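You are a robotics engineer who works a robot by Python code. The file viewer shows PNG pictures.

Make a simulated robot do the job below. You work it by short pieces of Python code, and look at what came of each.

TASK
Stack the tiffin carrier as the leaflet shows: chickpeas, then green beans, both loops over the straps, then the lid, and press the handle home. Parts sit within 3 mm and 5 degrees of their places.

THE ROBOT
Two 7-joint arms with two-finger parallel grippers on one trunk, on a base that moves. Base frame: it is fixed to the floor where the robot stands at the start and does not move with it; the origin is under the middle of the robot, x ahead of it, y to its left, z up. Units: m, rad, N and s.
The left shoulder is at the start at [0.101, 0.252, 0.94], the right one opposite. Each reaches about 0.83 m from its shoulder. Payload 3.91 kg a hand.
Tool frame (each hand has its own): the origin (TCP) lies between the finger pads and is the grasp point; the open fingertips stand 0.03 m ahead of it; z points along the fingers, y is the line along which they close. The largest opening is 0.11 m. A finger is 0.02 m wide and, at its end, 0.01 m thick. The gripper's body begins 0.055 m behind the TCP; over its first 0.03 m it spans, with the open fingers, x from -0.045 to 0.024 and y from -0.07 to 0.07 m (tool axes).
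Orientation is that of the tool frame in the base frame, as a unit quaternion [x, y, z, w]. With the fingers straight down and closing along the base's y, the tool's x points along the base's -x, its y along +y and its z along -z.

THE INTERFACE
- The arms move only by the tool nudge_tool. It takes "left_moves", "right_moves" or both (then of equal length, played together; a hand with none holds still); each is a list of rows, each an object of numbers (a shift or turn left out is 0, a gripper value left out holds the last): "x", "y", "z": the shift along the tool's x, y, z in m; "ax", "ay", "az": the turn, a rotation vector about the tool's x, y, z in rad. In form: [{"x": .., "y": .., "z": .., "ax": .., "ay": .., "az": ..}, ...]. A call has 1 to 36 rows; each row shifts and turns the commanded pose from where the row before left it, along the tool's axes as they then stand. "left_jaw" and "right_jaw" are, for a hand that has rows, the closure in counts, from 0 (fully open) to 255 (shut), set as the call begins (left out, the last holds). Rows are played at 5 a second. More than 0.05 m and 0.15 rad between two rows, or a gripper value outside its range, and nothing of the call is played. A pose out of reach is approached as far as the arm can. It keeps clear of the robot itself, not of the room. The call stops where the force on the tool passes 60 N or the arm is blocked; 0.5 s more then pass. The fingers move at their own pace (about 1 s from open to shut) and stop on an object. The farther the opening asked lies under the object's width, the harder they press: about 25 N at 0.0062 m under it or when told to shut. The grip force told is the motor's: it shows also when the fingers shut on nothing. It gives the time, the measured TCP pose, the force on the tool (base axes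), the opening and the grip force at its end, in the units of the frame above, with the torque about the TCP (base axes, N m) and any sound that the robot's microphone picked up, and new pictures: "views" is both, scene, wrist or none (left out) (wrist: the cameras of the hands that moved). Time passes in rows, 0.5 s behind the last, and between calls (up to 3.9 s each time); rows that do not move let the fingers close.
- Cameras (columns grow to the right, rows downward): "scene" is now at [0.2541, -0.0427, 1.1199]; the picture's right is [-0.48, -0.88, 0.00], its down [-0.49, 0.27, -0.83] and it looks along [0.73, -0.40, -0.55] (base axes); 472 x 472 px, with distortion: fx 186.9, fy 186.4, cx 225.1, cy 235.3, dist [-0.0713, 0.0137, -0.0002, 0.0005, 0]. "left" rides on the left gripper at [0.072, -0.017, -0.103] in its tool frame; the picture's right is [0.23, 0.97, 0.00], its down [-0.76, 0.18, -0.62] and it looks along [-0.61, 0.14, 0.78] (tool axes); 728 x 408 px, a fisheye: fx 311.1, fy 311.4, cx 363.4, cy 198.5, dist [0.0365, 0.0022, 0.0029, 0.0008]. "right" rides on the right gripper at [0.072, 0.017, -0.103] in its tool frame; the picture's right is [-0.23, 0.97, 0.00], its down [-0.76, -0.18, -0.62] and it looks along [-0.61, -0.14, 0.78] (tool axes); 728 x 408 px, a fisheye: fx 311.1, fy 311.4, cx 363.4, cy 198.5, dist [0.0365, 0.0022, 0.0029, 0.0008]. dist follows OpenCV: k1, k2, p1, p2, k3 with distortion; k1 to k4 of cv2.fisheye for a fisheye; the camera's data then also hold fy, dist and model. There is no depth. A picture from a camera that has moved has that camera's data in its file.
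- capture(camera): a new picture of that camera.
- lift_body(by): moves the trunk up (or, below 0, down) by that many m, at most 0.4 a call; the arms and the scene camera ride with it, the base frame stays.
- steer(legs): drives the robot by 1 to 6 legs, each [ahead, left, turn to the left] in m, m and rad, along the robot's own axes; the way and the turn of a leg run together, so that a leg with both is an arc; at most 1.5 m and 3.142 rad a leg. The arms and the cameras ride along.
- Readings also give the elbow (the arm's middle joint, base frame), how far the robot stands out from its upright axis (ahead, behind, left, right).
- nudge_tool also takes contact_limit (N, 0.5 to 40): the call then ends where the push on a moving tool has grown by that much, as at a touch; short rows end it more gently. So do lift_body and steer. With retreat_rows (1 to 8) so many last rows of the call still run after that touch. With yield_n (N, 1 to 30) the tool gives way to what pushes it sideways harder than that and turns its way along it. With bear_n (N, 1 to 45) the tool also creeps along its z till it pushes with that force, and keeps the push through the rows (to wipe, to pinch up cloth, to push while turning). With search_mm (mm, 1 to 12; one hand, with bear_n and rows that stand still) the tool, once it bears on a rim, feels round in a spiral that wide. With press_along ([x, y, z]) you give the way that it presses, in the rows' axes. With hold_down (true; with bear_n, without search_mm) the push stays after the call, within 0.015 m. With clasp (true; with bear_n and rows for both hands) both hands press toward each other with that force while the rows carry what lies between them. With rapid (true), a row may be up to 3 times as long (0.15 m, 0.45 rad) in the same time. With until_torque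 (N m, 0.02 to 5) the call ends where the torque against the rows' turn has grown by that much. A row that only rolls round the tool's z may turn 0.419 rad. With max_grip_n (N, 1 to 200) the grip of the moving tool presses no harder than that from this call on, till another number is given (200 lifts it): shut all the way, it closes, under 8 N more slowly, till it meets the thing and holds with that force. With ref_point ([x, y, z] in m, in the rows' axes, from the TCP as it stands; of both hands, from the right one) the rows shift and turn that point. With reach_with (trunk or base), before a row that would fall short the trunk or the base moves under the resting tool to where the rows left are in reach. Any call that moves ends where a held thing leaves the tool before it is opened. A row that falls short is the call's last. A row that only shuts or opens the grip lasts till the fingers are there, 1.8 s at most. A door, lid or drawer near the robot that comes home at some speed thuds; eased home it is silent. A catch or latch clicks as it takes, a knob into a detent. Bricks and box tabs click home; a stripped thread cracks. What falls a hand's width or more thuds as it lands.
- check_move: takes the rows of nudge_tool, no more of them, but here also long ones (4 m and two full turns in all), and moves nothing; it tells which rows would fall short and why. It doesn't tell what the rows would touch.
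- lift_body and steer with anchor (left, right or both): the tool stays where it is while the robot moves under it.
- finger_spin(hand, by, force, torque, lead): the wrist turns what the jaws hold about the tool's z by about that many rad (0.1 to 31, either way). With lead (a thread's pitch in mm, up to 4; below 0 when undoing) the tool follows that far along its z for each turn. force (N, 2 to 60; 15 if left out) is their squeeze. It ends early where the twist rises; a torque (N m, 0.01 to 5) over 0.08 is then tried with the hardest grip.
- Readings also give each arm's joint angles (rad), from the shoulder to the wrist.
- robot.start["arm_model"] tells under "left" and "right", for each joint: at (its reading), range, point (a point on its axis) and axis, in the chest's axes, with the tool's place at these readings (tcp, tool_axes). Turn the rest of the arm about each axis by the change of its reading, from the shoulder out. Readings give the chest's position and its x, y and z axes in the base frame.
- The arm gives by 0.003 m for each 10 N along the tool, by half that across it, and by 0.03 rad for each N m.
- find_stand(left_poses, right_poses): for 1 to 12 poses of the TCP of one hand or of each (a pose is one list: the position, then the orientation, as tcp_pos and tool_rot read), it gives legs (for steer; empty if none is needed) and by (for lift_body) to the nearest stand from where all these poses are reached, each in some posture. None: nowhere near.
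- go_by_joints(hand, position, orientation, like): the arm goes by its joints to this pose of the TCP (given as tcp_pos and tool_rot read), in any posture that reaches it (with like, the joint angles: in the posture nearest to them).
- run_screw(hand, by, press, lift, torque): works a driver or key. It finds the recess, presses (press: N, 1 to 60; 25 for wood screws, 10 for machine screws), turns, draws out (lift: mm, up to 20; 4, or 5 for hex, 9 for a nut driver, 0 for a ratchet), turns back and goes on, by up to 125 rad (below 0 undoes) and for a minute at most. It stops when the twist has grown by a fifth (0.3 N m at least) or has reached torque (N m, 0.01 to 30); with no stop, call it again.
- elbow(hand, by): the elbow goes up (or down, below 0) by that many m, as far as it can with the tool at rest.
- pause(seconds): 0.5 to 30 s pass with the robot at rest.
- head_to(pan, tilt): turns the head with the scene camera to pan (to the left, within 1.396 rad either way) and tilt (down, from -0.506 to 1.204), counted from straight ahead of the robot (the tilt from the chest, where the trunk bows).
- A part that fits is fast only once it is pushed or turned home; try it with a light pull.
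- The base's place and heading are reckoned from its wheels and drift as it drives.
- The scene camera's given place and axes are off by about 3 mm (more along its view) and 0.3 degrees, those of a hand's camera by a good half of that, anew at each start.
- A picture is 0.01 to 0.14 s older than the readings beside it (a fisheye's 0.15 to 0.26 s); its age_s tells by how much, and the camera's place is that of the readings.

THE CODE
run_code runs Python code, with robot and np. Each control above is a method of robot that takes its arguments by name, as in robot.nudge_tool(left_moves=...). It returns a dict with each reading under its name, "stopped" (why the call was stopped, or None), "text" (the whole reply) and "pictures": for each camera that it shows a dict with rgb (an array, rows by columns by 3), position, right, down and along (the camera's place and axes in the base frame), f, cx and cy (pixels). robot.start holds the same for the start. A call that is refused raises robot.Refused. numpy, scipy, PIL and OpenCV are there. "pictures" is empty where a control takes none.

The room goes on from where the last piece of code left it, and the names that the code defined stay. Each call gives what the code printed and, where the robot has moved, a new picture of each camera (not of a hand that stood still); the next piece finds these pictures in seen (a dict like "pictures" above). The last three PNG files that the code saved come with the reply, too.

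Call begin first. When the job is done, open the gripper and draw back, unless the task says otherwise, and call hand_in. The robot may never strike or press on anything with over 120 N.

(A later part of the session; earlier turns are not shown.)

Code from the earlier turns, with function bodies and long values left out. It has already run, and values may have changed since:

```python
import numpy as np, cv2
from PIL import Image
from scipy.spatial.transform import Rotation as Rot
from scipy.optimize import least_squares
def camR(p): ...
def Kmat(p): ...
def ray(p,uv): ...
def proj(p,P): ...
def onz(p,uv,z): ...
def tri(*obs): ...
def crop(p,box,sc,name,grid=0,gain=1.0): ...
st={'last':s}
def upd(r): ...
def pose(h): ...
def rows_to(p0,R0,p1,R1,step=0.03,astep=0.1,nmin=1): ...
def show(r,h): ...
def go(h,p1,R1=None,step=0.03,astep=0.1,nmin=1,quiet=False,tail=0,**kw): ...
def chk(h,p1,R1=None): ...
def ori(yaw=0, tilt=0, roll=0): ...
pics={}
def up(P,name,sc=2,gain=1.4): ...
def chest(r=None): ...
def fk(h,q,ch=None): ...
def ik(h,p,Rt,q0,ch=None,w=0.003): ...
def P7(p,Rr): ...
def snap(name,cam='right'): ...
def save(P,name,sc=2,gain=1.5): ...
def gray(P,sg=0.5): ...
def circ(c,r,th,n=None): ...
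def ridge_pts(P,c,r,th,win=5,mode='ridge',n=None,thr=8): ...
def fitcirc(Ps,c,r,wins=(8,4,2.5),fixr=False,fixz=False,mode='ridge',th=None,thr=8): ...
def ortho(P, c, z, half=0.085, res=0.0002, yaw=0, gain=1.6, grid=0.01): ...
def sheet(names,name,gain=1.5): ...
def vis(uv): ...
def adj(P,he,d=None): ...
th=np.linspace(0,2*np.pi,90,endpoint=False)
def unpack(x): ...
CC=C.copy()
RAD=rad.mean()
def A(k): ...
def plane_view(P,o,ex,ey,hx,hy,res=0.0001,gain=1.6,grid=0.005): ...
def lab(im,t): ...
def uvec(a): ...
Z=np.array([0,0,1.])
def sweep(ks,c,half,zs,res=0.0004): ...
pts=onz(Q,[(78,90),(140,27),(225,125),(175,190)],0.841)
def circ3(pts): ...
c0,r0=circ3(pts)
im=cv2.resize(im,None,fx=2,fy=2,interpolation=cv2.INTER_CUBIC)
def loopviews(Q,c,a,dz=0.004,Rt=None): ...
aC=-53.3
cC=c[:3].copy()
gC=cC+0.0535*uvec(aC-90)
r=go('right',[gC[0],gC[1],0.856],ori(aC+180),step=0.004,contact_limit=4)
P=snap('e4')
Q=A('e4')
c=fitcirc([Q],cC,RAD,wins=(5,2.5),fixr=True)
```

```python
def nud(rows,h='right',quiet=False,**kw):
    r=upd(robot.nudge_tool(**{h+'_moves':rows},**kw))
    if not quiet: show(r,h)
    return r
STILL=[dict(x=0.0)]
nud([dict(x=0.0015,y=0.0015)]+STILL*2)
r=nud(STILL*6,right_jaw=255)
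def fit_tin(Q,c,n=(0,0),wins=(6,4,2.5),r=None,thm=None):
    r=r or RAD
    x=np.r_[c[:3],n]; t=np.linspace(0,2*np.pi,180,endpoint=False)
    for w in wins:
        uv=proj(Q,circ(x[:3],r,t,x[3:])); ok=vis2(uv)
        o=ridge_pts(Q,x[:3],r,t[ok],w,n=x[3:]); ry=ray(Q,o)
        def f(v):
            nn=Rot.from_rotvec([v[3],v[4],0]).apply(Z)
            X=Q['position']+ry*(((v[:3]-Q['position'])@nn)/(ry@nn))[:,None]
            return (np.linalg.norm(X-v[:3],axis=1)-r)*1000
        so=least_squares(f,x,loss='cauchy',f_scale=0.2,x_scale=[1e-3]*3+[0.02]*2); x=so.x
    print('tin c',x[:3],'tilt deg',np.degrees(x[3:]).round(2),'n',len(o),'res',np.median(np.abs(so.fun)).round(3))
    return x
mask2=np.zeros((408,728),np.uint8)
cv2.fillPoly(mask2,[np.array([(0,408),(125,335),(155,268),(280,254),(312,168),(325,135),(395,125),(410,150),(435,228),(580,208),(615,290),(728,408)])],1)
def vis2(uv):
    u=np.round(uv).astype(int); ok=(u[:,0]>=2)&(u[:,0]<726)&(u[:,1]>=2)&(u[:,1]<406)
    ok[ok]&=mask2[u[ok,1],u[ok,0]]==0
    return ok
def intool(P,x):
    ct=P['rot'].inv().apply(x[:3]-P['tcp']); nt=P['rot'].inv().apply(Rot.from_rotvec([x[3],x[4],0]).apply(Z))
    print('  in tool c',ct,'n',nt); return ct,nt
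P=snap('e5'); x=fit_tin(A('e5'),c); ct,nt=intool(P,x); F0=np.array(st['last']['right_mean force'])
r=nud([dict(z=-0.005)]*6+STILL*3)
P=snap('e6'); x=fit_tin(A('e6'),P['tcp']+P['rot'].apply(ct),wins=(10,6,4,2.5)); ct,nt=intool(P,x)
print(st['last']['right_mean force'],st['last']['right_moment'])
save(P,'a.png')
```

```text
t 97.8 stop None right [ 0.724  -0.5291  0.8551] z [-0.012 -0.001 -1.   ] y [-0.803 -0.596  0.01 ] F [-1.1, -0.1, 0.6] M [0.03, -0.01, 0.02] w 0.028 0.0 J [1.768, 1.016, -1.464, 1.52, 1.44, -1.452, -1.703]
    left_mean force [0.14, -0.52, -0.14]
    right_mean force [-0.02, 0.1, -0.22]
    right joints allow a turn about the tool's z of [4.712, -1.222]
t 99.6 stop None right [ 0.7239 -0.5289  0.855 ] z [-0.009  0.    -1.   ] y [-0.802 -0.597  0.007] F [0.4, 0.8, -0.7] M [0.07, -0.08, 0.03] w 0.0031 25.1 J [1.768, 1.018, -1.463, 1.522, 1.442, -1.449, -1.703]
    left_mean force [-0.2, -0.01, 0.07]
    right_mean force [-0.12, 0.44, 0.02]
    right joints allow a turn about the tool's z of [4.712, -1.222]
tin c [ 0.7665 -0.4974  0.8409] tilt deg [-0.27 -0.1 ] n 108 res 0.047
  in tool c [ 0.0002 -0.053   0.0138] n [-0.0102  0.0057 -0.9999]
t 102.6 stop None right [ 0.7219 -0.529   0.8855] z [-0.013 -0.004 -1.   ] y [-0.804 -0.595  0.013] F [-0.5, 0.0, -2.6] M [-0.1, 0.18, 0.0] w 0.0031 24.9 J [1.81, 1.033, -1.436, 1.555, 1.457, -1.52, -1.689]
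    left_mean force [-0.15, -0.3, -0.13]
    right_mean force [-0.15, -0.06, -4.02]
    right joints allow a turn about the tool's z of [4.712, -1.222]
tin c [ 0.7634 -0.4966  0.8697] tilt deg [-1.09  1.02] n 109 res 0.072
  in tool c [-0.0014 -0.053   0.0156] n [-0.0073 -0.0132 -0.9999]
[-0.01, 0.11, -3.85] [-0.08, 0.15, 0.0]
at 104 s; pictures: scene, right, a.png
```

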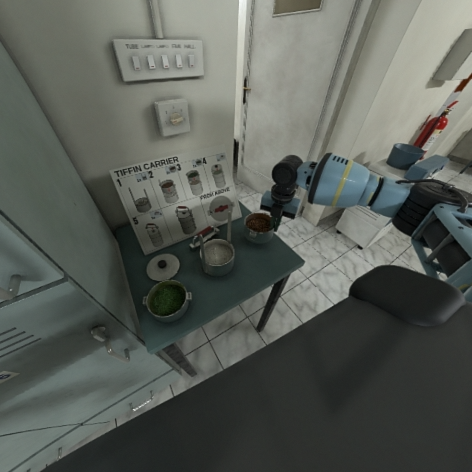

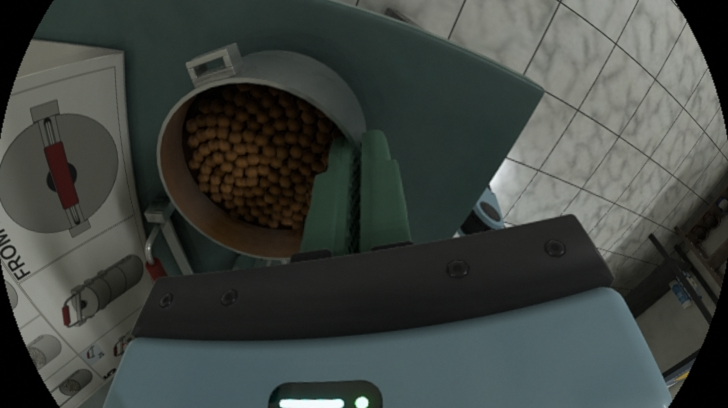

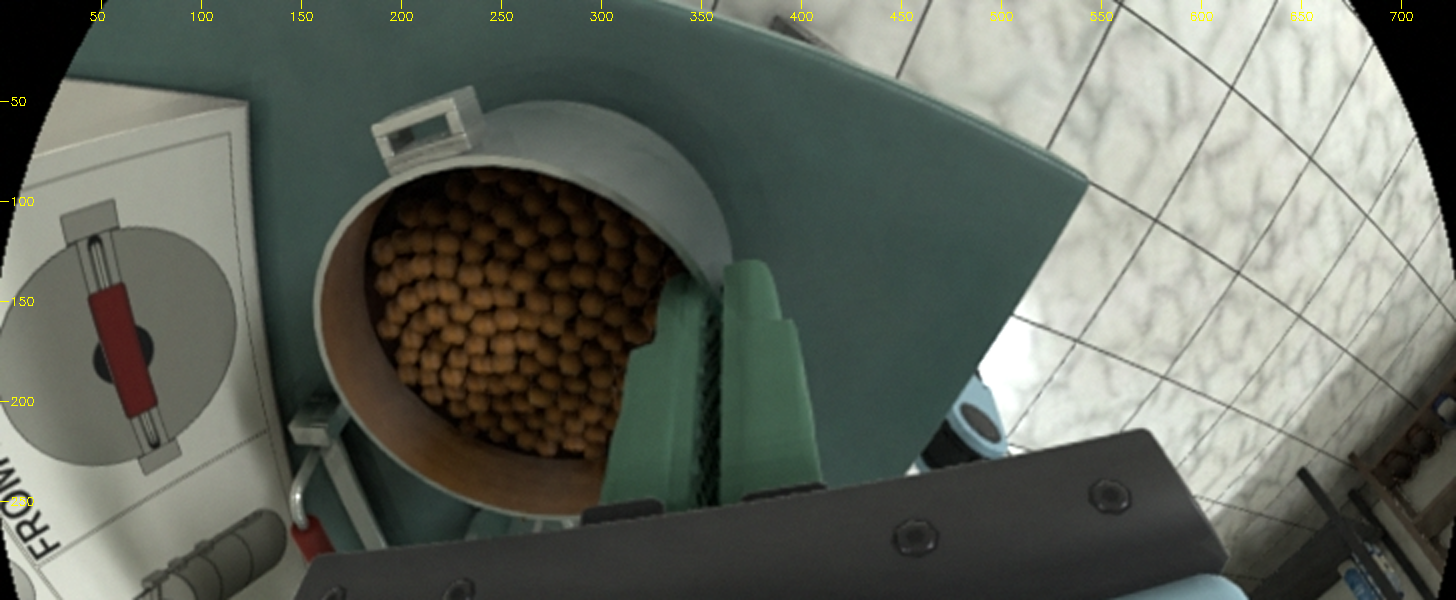

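```python
p,Rr=pose('right')
go('right',[p[0],p[1],1.08],Rr,step=0.012,tail=2)
P=snap('e7'); x=fit_tin(A('e7'),P['tcp']+P['rot'].apply(ct),n=x[3:]); ct,nt=intool(P,x)
def loopview(Q,x,a,dz=0.004):
    Rt=Rot.from_rotvec([x[3],x[4],0])
    return plane_view(Q,x[:3]+Rt.apply(0.060*uvec(a)-[0,0,dz]),Rt.apply(uvec(a)),Rt.apply(uvec(a+90)),0.012,0.016,res=0.00005,grid=0.002)
Image.fromarray(loopview(A('e7'),x,-54)).save('a.png')
```

```text
t 107.5 stop None right [ 0.7236 -0.5289  1.0776] z [-0.013 -0.004 -1.   ] y [-0.803 -0.596  0.013] F [-0.2, -0.5, -3.8] M [-0.16, 0.16, -0.01] w 0.0031 25.5 J [2.159, 0.986, -1.358, 1.48, 1.613, -1.904, -1.698]
    left_mean force [-0.1, -0.05, 0.12]
    right_mean force [0.18, -0.09, -3.85]
    right joints allow a turn about the tool's z of [4.712, -1.222]
tin c [ 0.7661 -0.498   1.0627] tilt deg [-1.24  1.12] n 65 res 0.068
  in tool c [ 0.0007 -0.0526  0.0141] n [-0.0102 -0.0152 -0.9998]
at 109 s; pictures: scene, right, a.png
```

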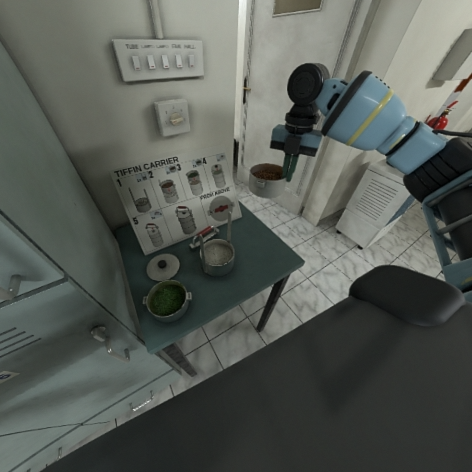

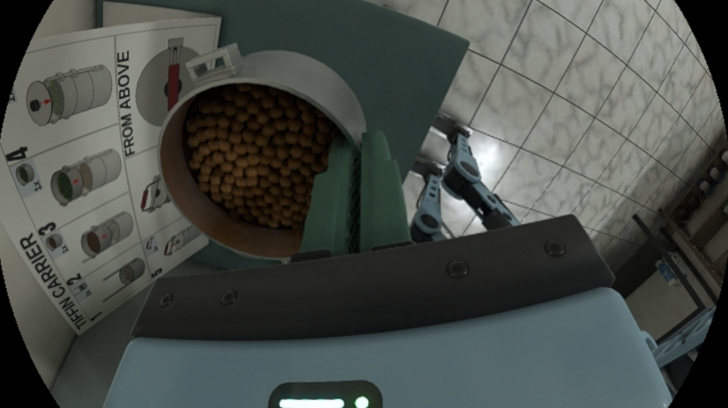

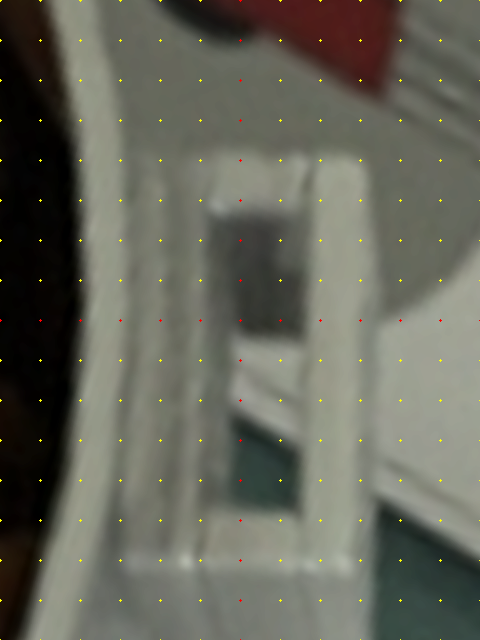

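```python
T=[]
for k,P in pics.items():
    if 'tcp' in P:
        t=P['rot'].inv().apply(P['position']-P['tcp']); Rm=P['rot'].inv()*Rot.from_matrix(camR(P)); T.append(np.r_[t,Rm.as_rotvec()]); print(k,(T[-1]*1000).round(1))
T=np.array(T); CT=np.median(T[:,:3],0); CRr=Rot.from_rotvec(np.median(T[:,3:],0)); print(CT)
for dz,nm in ((0.005,'a.png'),):
    a=-52.7; rows=[]
    for ang in (a,a+180):
        rows.append(np.hstack([lab(plane_view(A(k),CC[0]+0.060*uvec(ang)-[0,0,dz],uvec(ang),uvec(ang+90),0.012,0.016,grid=0.0025),k) for k in ['a1','a2','a3','d1','d2','d3']]))
    row=[]
    for k,c0 in (('e1',[0.765,-0.496,0.841]),('e2',[0.765,-0.496,0.841]),('e3',[0.765,-0.496,0.841]),('e4',[0.765,-0.496,0.841]),('e5',[0.766,-0.497,0.841]),('e7',x[:3])):
        if k in('e5','e7'): xx=fit_tin(A(k),np.array(c0))
        else: xx=np.r_[fitcirc([A(k)],np.array(c0),RAD,wins=(5,2.5),fixr=True)[:3],0,0]
        Rt=Rot.from_rotvec([xx[3],xx[4],0]); a=-54
        row.append(lab(plane_view(A(k),xx[:3]+Rt.apply(0.060*uvec(a)-[0,0,dz]),Rt.apply(uvec(a)),Rt.apply(uvec(a+90)),0.012,0.016,grid=0.0025),k))
    rows.append(np.hstack(row))
    Image.fromarray(np.vstack(rows)).save(nm)
```

```text
a0 [  71.8   17.9 -103.2 -478.9 -604.1 1722.8]
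a1 [  71.4   17.7 -105.1 -482.6 -603.3 1725.3]
a2 [  72.4   16.7 -103.5 -479.5 -602.8 1725. ]
a3 [  71.4   17.  -102.9 -478.  -603.1 1723.1]
b1 [  72.5   17.1 -105.1 -482.1 -599.8 1721.7]
b2 [  73.    16.9 -104.4 -477.9 -601.8 1725.3]
b3 [  70.5   17.9 -104.1 -476.7 -601.9 1721.6]
c1 [  71.7   16.8 -104.1 -479.6 -601.8 1724.5]
c2 [  73.6   17.3 -103.3 -477.5 -600.8 1722. ]
c3 [  72.2   16.6 -102.4 -478.4 -605.4 1722. ]
c4 [  72.6   15.4 -103.5 -483.5 -601.  1725.9]
d1 [  73.5   16.3 -102.8 -477.3 -605.8 1726.6]
d2 [  72.8   16.4 -104.9 -479.5 -601.6 1723.6]
d3 [  74.    15.7 -105.5 -478.2 -603.2 1724.3]
e1 [  72.4   17.2 -103.3 -482.3 -601.8 1724.2]
e2 [  73.1   17.4 -101.9 -476.5 -605.5 1724.2]
e3 [  72.    15.9 -103.4 -476.2 -600.9 1721.7]
e4 [  74.5   17.7 -103.1 -477.2 -602.2 1722.8]
e5 [  72.7   17.4 -103.1 -476.  -604.5 1723. ]
e6 [  71.3   17.3 -102.4 -479.7 -603.3 1723.6]
e7 [  72.9   17.7 -103.5 -474.8 -603.3 1723.5]
[ 0.0725  0.0171 -0.1034]
circle [ 0.7655 -0.4953  0.84    0.0537] n [119] med res mm 0.06
circle [ 0.7657 -0.4958  0.8409  0.0537] n [120] med res mm 0.1
circle [ 0.7666 -0.4948  0.8404  0.0537] n [104] med res mm 0.07
circle [ 0.7656 -0.4963  0.8395  0.0537] n [103] med res mm 0.11
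tin c [ 0.7665 -0.4974  0.8409] tilt deg [-0.28 -0.08] n 108 res 0.047
tin c [ 0.7661 -0.4981  1.0628] tilt deg [-1.27  1.09] n 65 res 0.068
at 109 s; pictures: a.png
```

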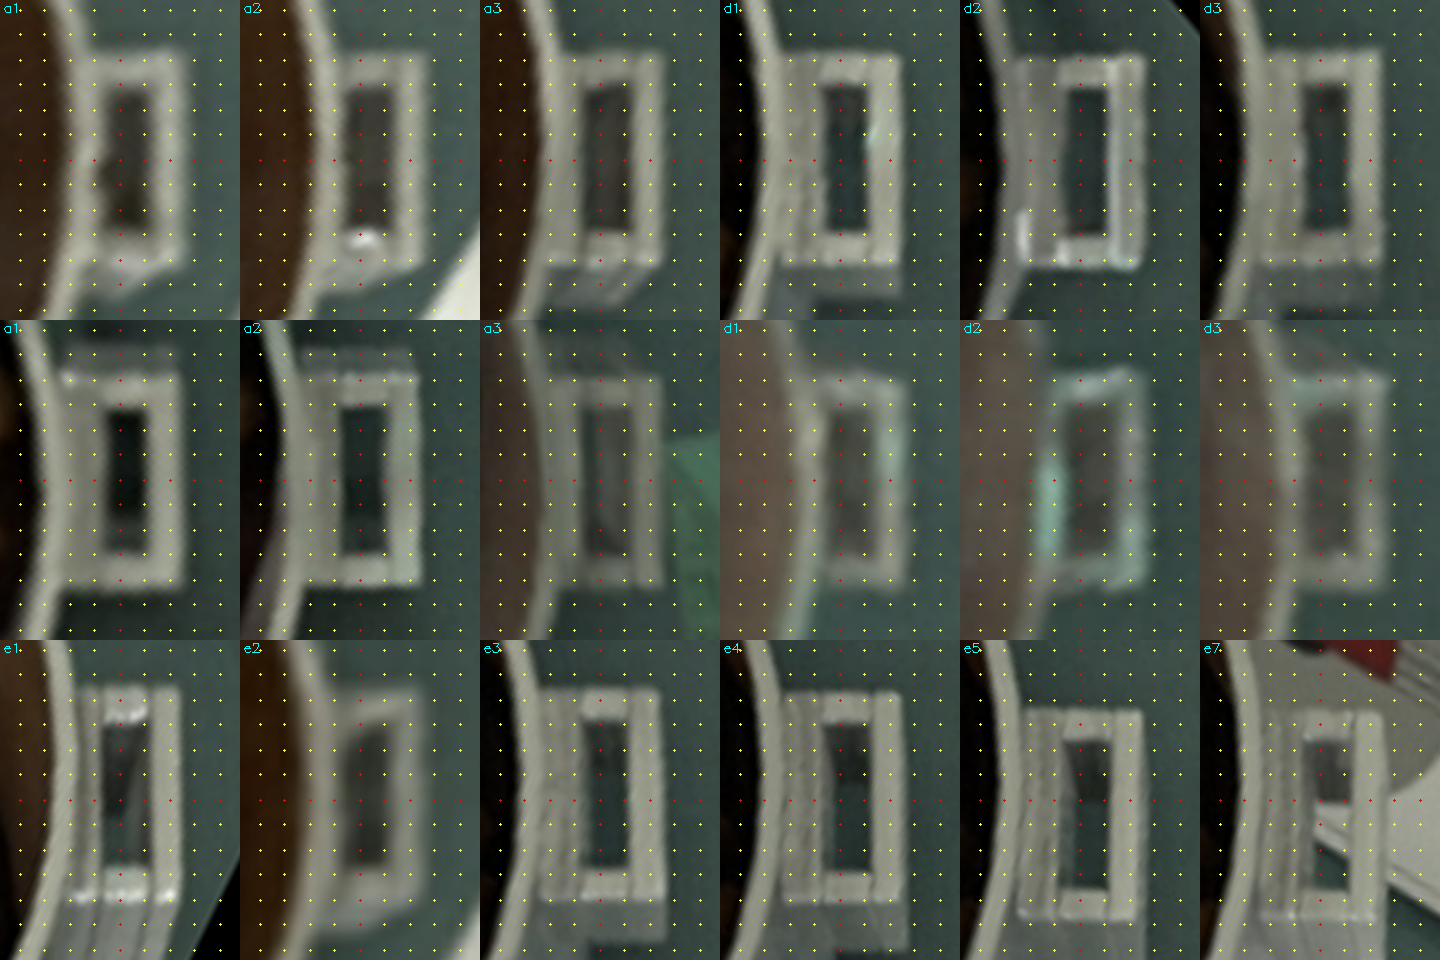

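```python
def toolpose(P):
    Rt=Rot.from_matrix(camR(P))*CRr.inv(); return P['position']-Rt.apply(CT),Rt
def hold_model(k,x,a):
    tp,Rt=toolpose(pics[k]); Ro=Rot.from_rotvec([x[3],x[4],0])*Rot.from_euler('z',a,degrees=True)
    return Rt.inv().apply(x[:3]-tp),Rt.inv()*Ro
H=hold_model('e7',x,-55.3); print(H[0],H[1].as_matrix())
x6=fit_tin(A('e6'),[0.7634,-0.4966,0.8697]); print(hold_model('e6',x6,-55.3)[0])
def tool_for(c,a,H):
    Rt=Rot.from_euler('z',a,degrees=True)*H[1].inv(); return np.array(c)-Rt.apply(H[0]),Rt
def obj_pose(k,H):
    tp,Rt=toolpose(pics[k]); return tp+Rt.apply(H[0]),Rt*H[1]
aS=-64.4; cS=CC[1].copy()
p1,R1=tool_for([cS[0],cS[1],1.064],aS,H); print(p1)
chk('right',p1,R1)
go('right',p1,R1,step=0.012,astep=0.03,tail=3)
P=snap('f1'); oc,oR=obj_pose('f1',H); print(oc,oR.as_euler('xyz',degrees=True))
def overlay(k,box,sc,name,pts=(),gain=1.5):
    Q=A(k); x0,y0,x1,y1=box
    im=np.clip(Q['rgb'][y0:y1,x0:x1]*gain,0,255).astype(np.uint8); im=cv2.resize(im,None,fx=sc,fy=sc,interpolation=cv2.INTER_CUBIC)
    for X,col in pts:
        for u in proj(Q,X): cv2.circle(im,(int(round((u[0]-x0+.5)*sc-.5)),int(round((u[1]-y0+.5)*sc-.5))),1,col,-1)
    if name: Image.fromarray(im).save(name)
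    return im
def strap_pts(c,a,ztip=0.975,z0=0.79):
    out=[]
    for ang in (a,a+180):
        b=np.r_[c[:2],0]+0.0606*uvec(ang); t=uvec(ang+90); u=uvec(ang)
        for z in np.arange(z0,ztip-0.009,0.004):
            for s1 in(-1,1):
                for s2 in (-1,1): out.append(b+s1*0.006*t+s2*0.0015*u+Z*z)
        for f_ in np.linspace(0,1,6):
            for s1 in(-1,1): out.append(b+s1*(0.006-0.004*f_)*t+Z*(ztip-0.01+0.01*f_))
    return np.array(out)
overlay('f1',(140,10,400,270),4,'a.png',[(strap_pts(cS,aS),(255,0,0)),(circ(cS,RAD,th),(255,255,0))])
```

```text
[ 0.     -0.0529  0.0142] [[ 0.9994  0.0331 -0.0082]
 [ 0.033  -0.9993 -0.0173]
 [-0.0088  0.017  -0.9998]]
tin c [ 0.7634 -0.4966  0.8697] tilt deg [-1.09  1.02] n 109 res 0.072
[-0.     -0.0533  0.0146]
[ 0.6764 -0.3366  1.0773]
every row is in reach
t 112.6 stop None right [ 0.6741 -0.3351  1.0766] z [ 0.017  0.02  -1.   ] y [-0.886 -0.463 -0.024] F [-0.1, -0.1, -4.9] M [-0.13, 0.17, -0.01] w 0.0031 24.8 J [2.234, 0.757, -1.426, 1.812, 1.772, -1.78, -0.96]
    left_mean force [-0.63, 0.09, 0.26]
    right_mean force [-0.17, 0.3, -3.95]
    right joints allow a turn about the tool's z of [4.014, -1.92]
[ 0.7233 -0.3108  1.0651] [  0.465    0.0105 -64.3332]
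at 114 s; pictures: scene, right, a.png
```

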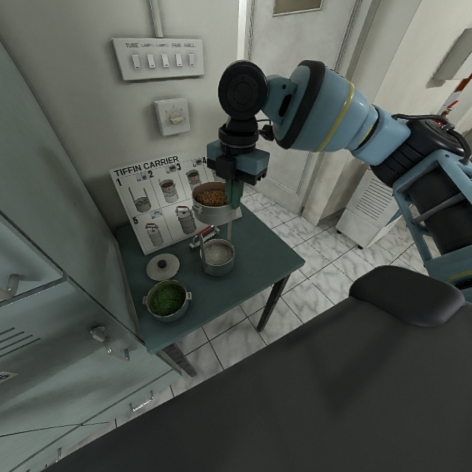

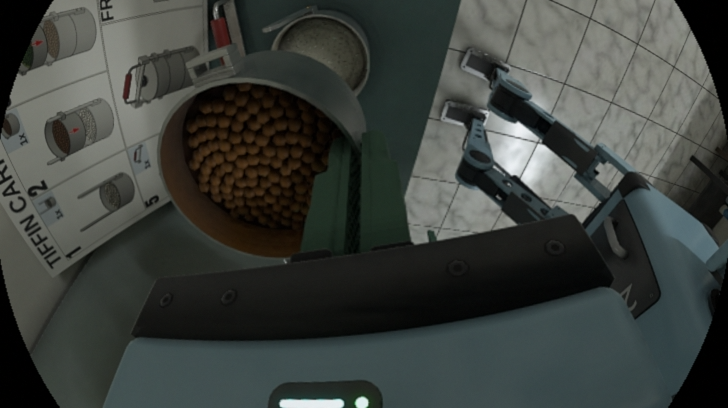

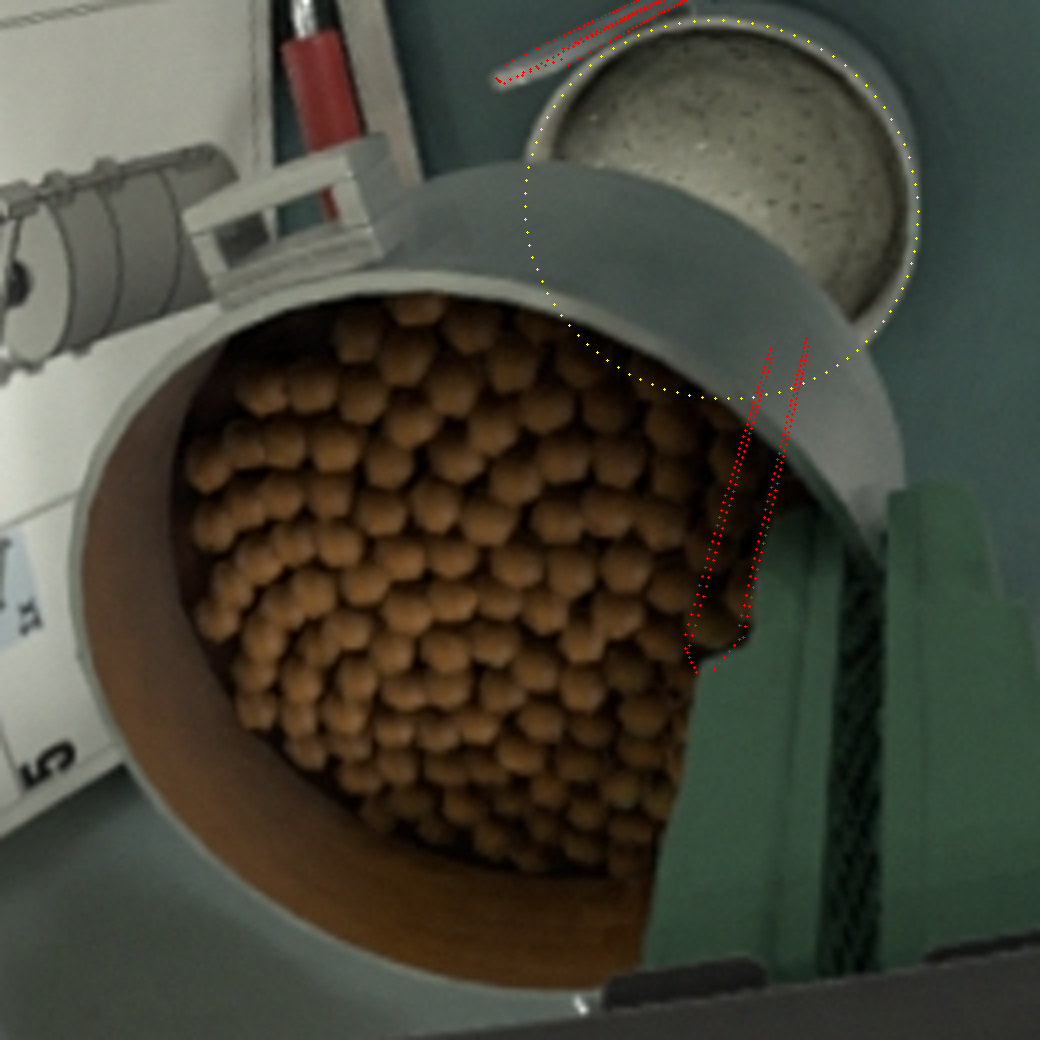

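```python
cmd={'R':R1}
def mv(d=(0,0,0),rv=(0,0,0),about=None,step=0.004,n=None,tail=2,**kw):
    # world shift d, world rotation vector rv (about the world point offset 'about' from the TCP)
    d=np.array(d,float); rv=np.array(rv,float)
    if about is not None: d=d+np.array(about)-Rot.from_rotvec(rv).apply(about)
    R0=cmd['R']; R1=Rot.from_rotvec(rv)*R0
    rows=rows_to(np.zeros(3),R0,d,R1,step,0.03,n or 1)+STILL*tail
    r=nud(rows,**kw); cmd['R']=R1
    return r
def look(k,H,pr=True):
    P=snap(k); oc,oR=obj_pose(k,H)
    if pr: print('obj',oc,'err mm',((oc-cS)[:2]*1000).round(1),'eul',oR.as_euler('xyz',degrees=True).round(2),'meanF',st['last'].get('right_mean force'))
    return oc,oR
mv([0,-0.0008,-0.064],contact_limit=2.5,tail=0)
oc,oR=look('f2',H)
overlay('f2',(170,20,290,110),10,'a.png',[(strap_pts(cS,aS),(255,0,0))])
```

```text
t 117.5 stop None right [ 0.6776 -0.339   1.0137] z [ 0.019  0.019 -1.   ] y [-0.886 -0.463 -0.025] F [0.3, 0.1, -3.5] M [-0.09, 0.2, -0.01] w 0.0031 25.0 J [2.152, 0.789, -1.491, 1.869, 1.681, -1.674, -0.96]
    right joints allow a turn about the tool's z of [4.014, -1.92]
obj [ 0.724  -0.3135  1.0006] err mm [ 0.6 -1.5] eul [  0.41  -0.04 -64.35] meanF [-0.32, 0.24, -3.91]
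at 118 s; pictures: scene, right, a.png
```

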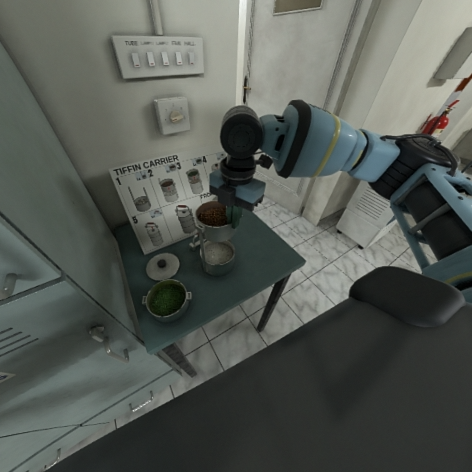

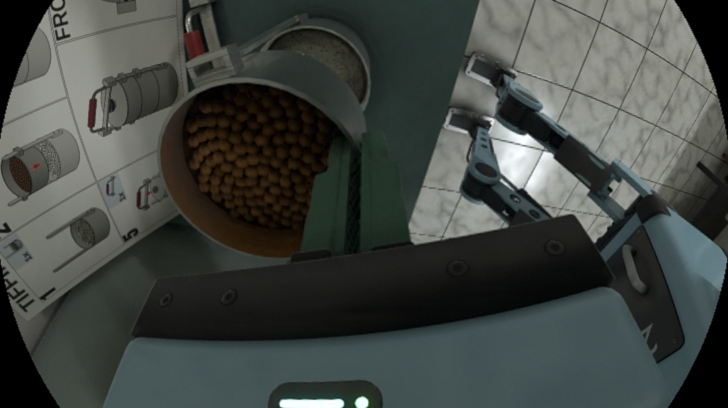

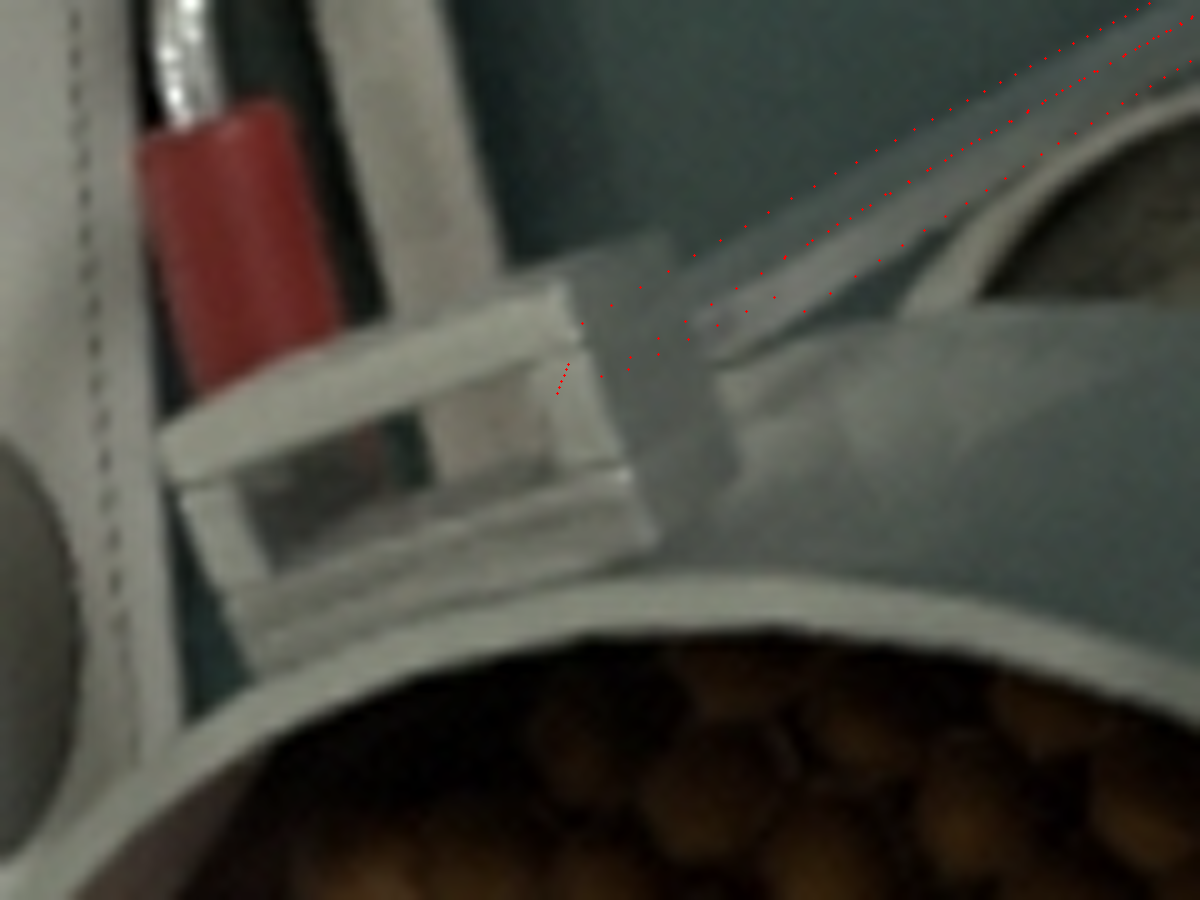

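```python
mv([-0.0006,0.0016,-0.003],n=2)
oc,oR=look('f3',H)
def slot_pts(oc,oR):
    out=[]
    for sg in (1,-1):
        for dz in (-0.005,-0.015):
            for t in np.linspace(-0.00735,0.00735,15):
                for rr in (0.05825,0.06295): out.append(oc+oR.apply([sg*rr,t,dz]))
    return np.array(out)
overlay('f3',(170,10,330,110),8,'a.png',[(strap_pts(cS,aS),(255,0,0)),(slot_pts(oc,oR),(0,255,255)),(circ(cS,RAD,th),(255,255,0))])
```

```text
t 119.4 stop None right [ 0.6764 -0.3367  1.0113] z [ 0.019  0.019 -1.   ] y [-0.886 -0.463 -0.025] F [0.1, -0.3, -4.4] M [-0.11, 0.19, 0.01] w 0.003 25.1 J [2.145, 0.785, -1.492, 1.874, 1.676, -1.669, -0.951]
    left_mean force [0.41, -0.09, 0.09]
    right_mean force [-0.38, 0.03, -3.96]
    right joints allow a turn about the tool's z of [4.014, -1.92]
obj [ 0.7238 -0.3118  0.9972] err mm [0.3 0.3] eul [  0.39  -0.09 -64.3 ] meanF [0.12, 0.27, -4.04]
at 120 s; pictures: scene, a.png
```

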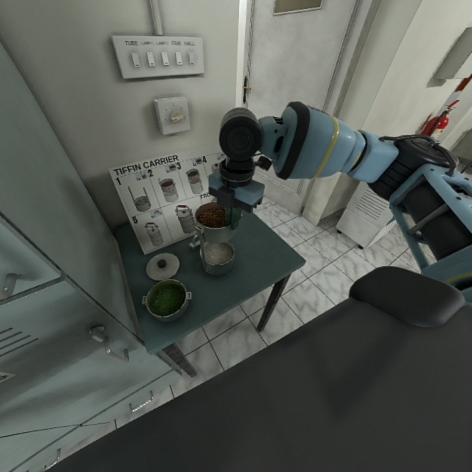

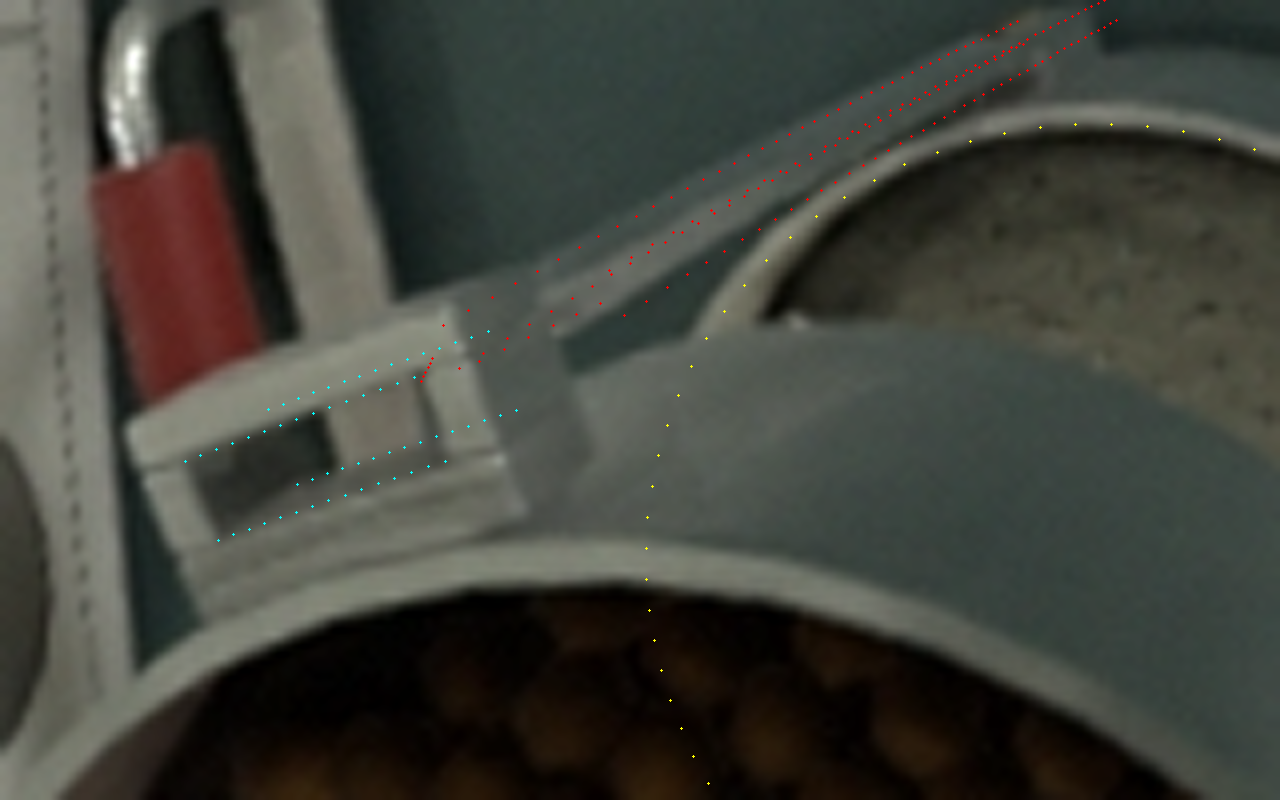

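```python
mv([0,0,-0.030],step=0.002,contact_limit=2.5,tail=0)
oc,oR=look('f4',H)
overlay('f4',(150,10,400,280),4,'a.png',[(slot_pts(oc,oR),(0,255,255)),(circ(cS,RAD,th),(255,255,0))])
S2=snap('s1','scene'); crop(S2,(170,170,270,290),8,'b.png',gain=1.5)
```

```text
t 123.9 stop None right [ 0.6772 -0.3349  0.9802] z [ 0.014  0.019 -1.   ] y [-0.886 -0.463 -0.022] F [-0.6, -1.2, -2.5] M [-0.15, 0.26, 0.04] w 0.003 24.7 J [2.089, 0.791, -1.511, 1.883, 1.621, -1.623, -0.951]
    right joints allow a turn about the tool's z of [3.84, -1.92]
obj [ 0.7237 -0.3113  0.9668] err mm [0.2 0.7] eul [  0.35  -0.03 -64.37] meanF [-1.28, -1.33, -3.88]
at 126 s; pictures: scene, right, a.png, b.png
```

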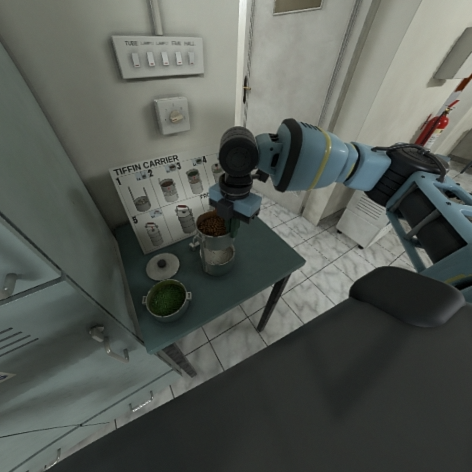

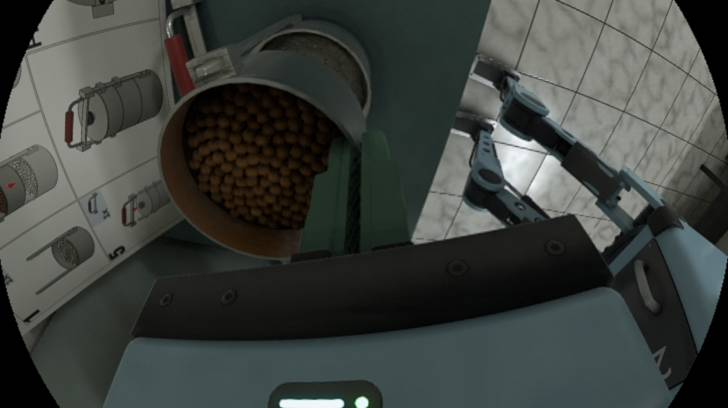

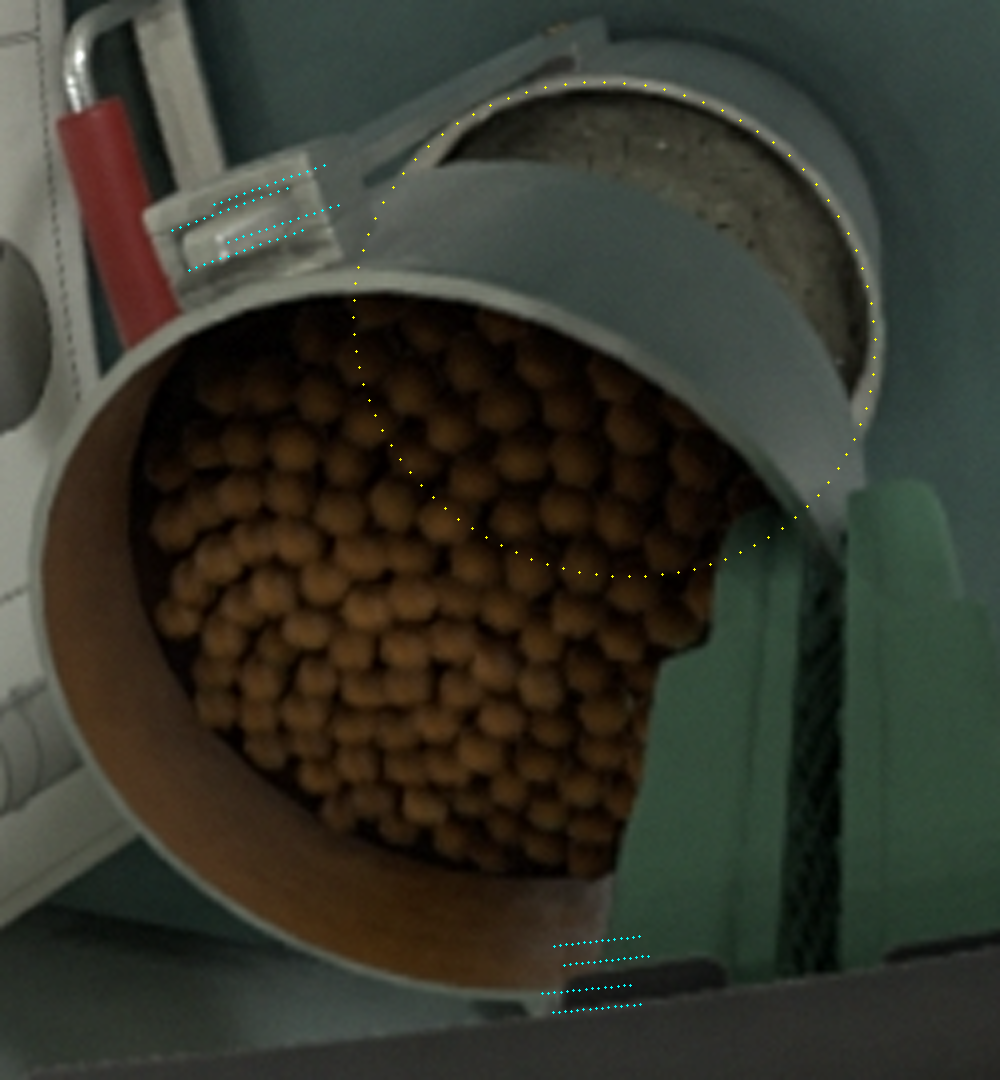

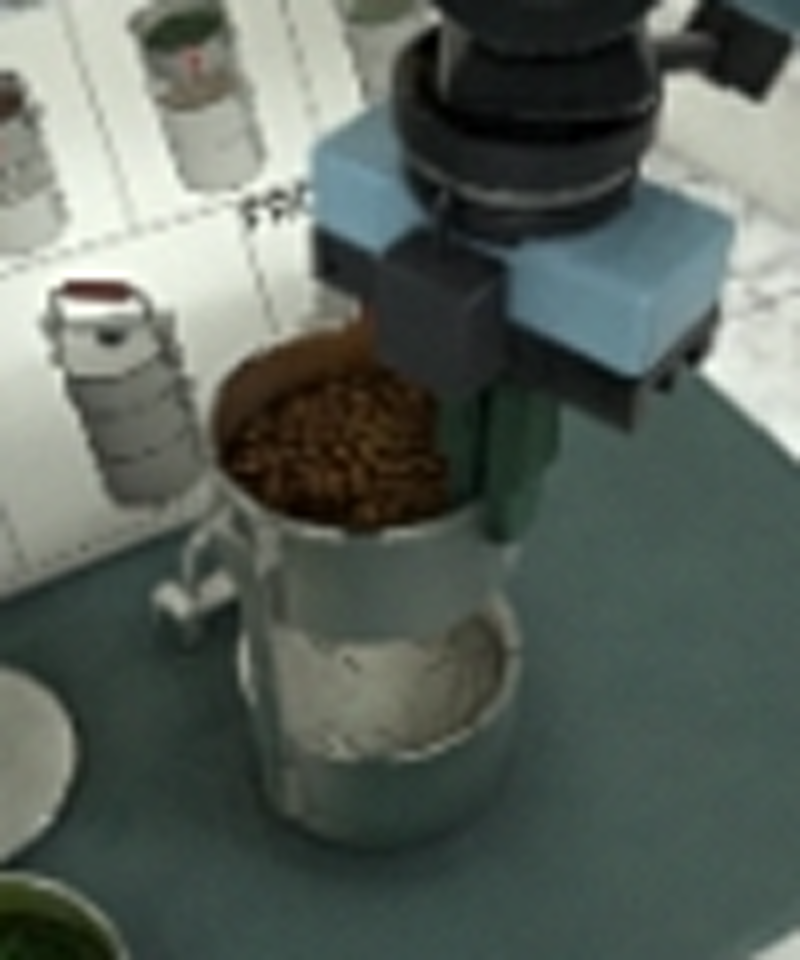

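```python
mv([-0.0007,-0.0007,0],rv=-0.006*uvec(aS),about=0.053*uvec(aS+90),n=1,tail=4)
mv([0,0,-0.045],step=0.003,contact_limit=3,tail=0)
oc,oR=look('f5',H)
overlay('f5',(130,10,400,290),4,'a.png',[(slot_pts(oc,oR),(0,255,255)),(circ(cS,RAD,th),(255,255,0))])
S2=snap('s1','scene'); crop(S2,(170,170,270,290),8,'b.png',gain=1.5)
```

```text
t 127.0 stop None right [ 0.6758 -0.3364  0.9808] z [ 0.009  0.015 -1.   ] y [-0.886 -0.463 -0.015] F [-0.5, -0.1, -4.3] M [-0.12, 0.19, 0.0] w 0.0032 24.7 J [2.091, 0.789, -1.511, 1.88, 1.627, -1.63, -0.955]
    left_mean force [-0.35, -0.07, -0.01]
    right_mean force [0.21, 0.04, -3.75]
    right joints allow a turn about the tool's z of [3.84, -1.92]
t 130.5 stop None right [ 0.6764 -0.3352  0.9354] z [ 0.012  0.016 -1.   ] y [-0.886 -0.463 -0.018] F [-0.5, 0.4, -3.2] M [-0.1, 0.2, 0.02] w 0.0032 25.1 J [2.009, 0.791, -1.541, 1.887, 1.545, -1.564, -0.951]
    right joints allow a turn about the tool's z of [3.84, -1.92]
obj [ 0.7236 -0.3115  0.9238] err mm [0.1 0.5] eul [ -0.06  -0.13 -64.3 ] meanF [0.19, 0.08, -4.1]
at 133 s; pictures: scene, right, a.png, b.png
```

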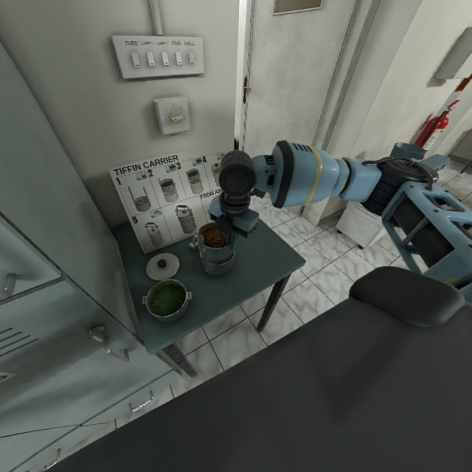

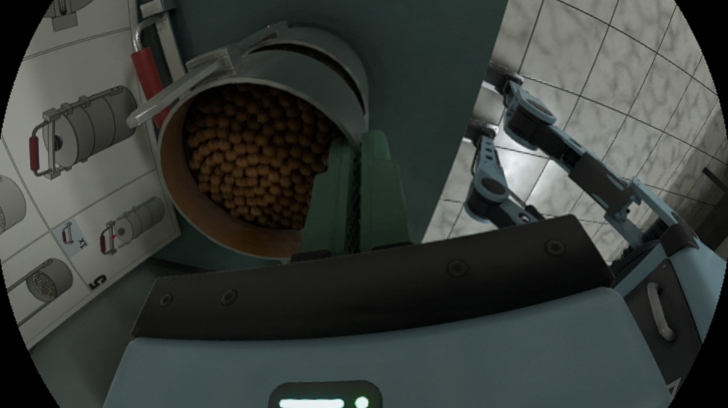

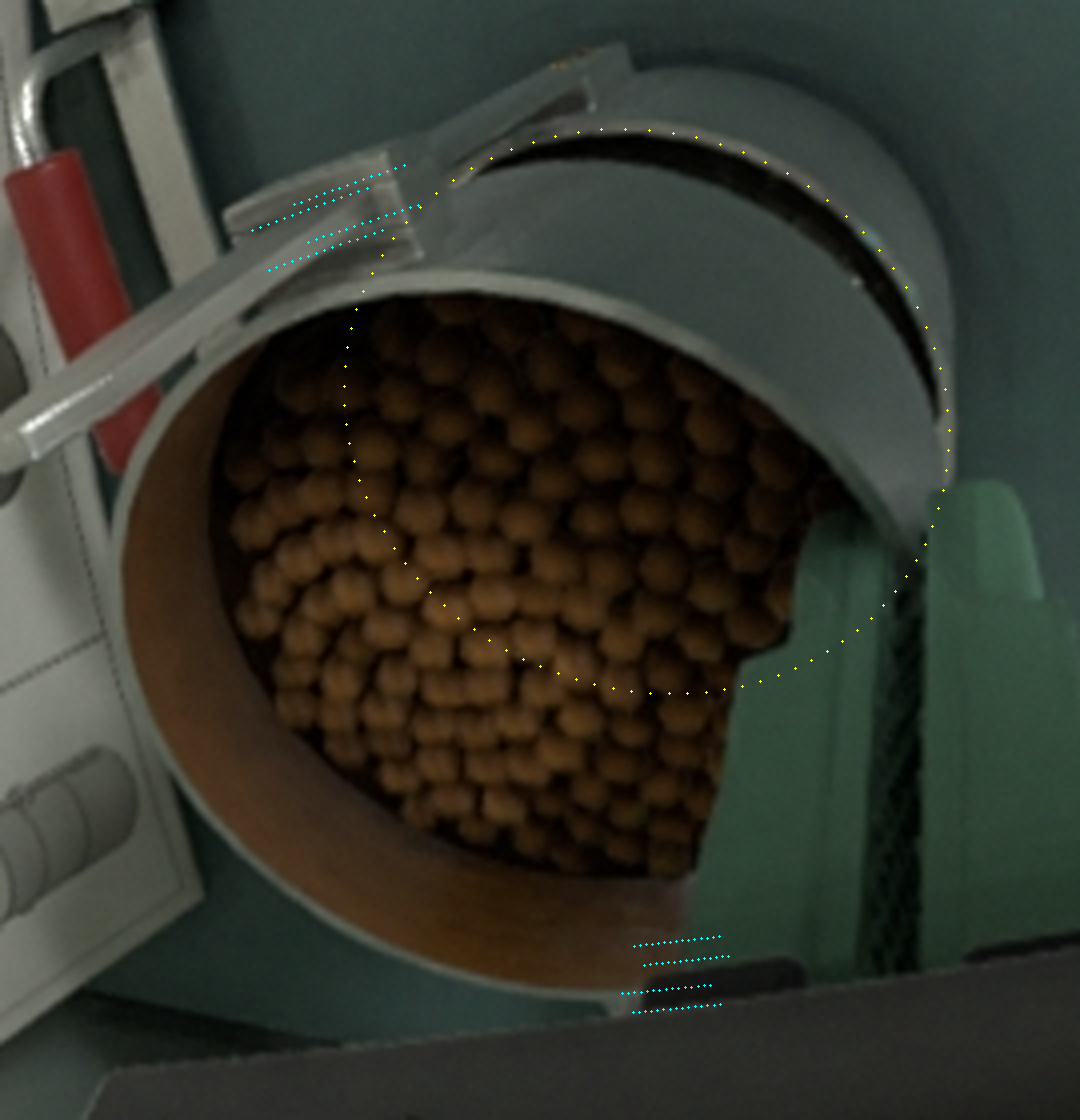

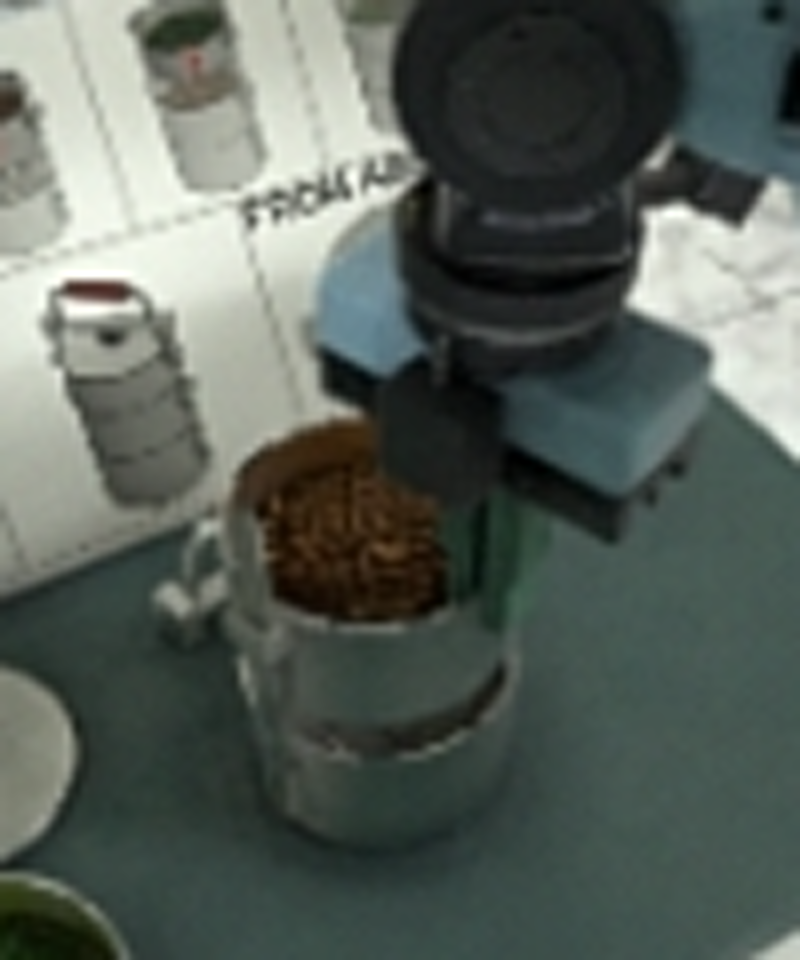

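```python
r=mv([0,0,-0.024],step=0.001,contact_limit=4,tail=0)
oc,oR=look('f6',H)
x=fit_tin(A('f6'),oc)
overlay('f6',(130,10,400,290),4,'a.png',[(circ(cS,RAD,th),(255,255,0))])
S2=snap('s1','scene'); crop(S2,(170,170,270,290),8,'b.png',gain=1.5)
print(st['last']['right_mean force'],st['last']['right_moment'])
```

```text
t 137.4 stop stopped in row 22 (right hand): the force on the tool changed by as much as was asked; the commanded pose now lies on the row's line, as far along as the tool got right [ 0.6758 -0.3365  0.9164] z [ 0.009  0.015 -1.   ] y [-0.886 -0.463 -0.015] F [1.0, 0.0, -4.0] M [-0.07, 0.22, -0.02] w 0.003 25.0 J [1.988, 0.791, -1.574, 1.885, 1.515, -1.524, -0.953]
    right joints allow a turn about the tool's z of [3.84, -1.92]
    stopped in row 22 (right hand) the force on the tool changed by as much as was asked; the commanded pose now lies on the row's line, as far along as the tool got
obj [ 0.7243 -0.3118  0.9023] err mm [0.8 0.2] eul [ -0.06  -0.04 -64.34] meanF [-0.22, -0.08, -4.14]
tin c [ 0.7248 -0.3113  0.9012] tilt deg [ 0.28 -0.59] n 91 res 0.079
[-0.22, -0.04, -3.94] [-0.07, 0.17, -0.02]
at 139 s; pictures: scene, right, a.png, b.png
```

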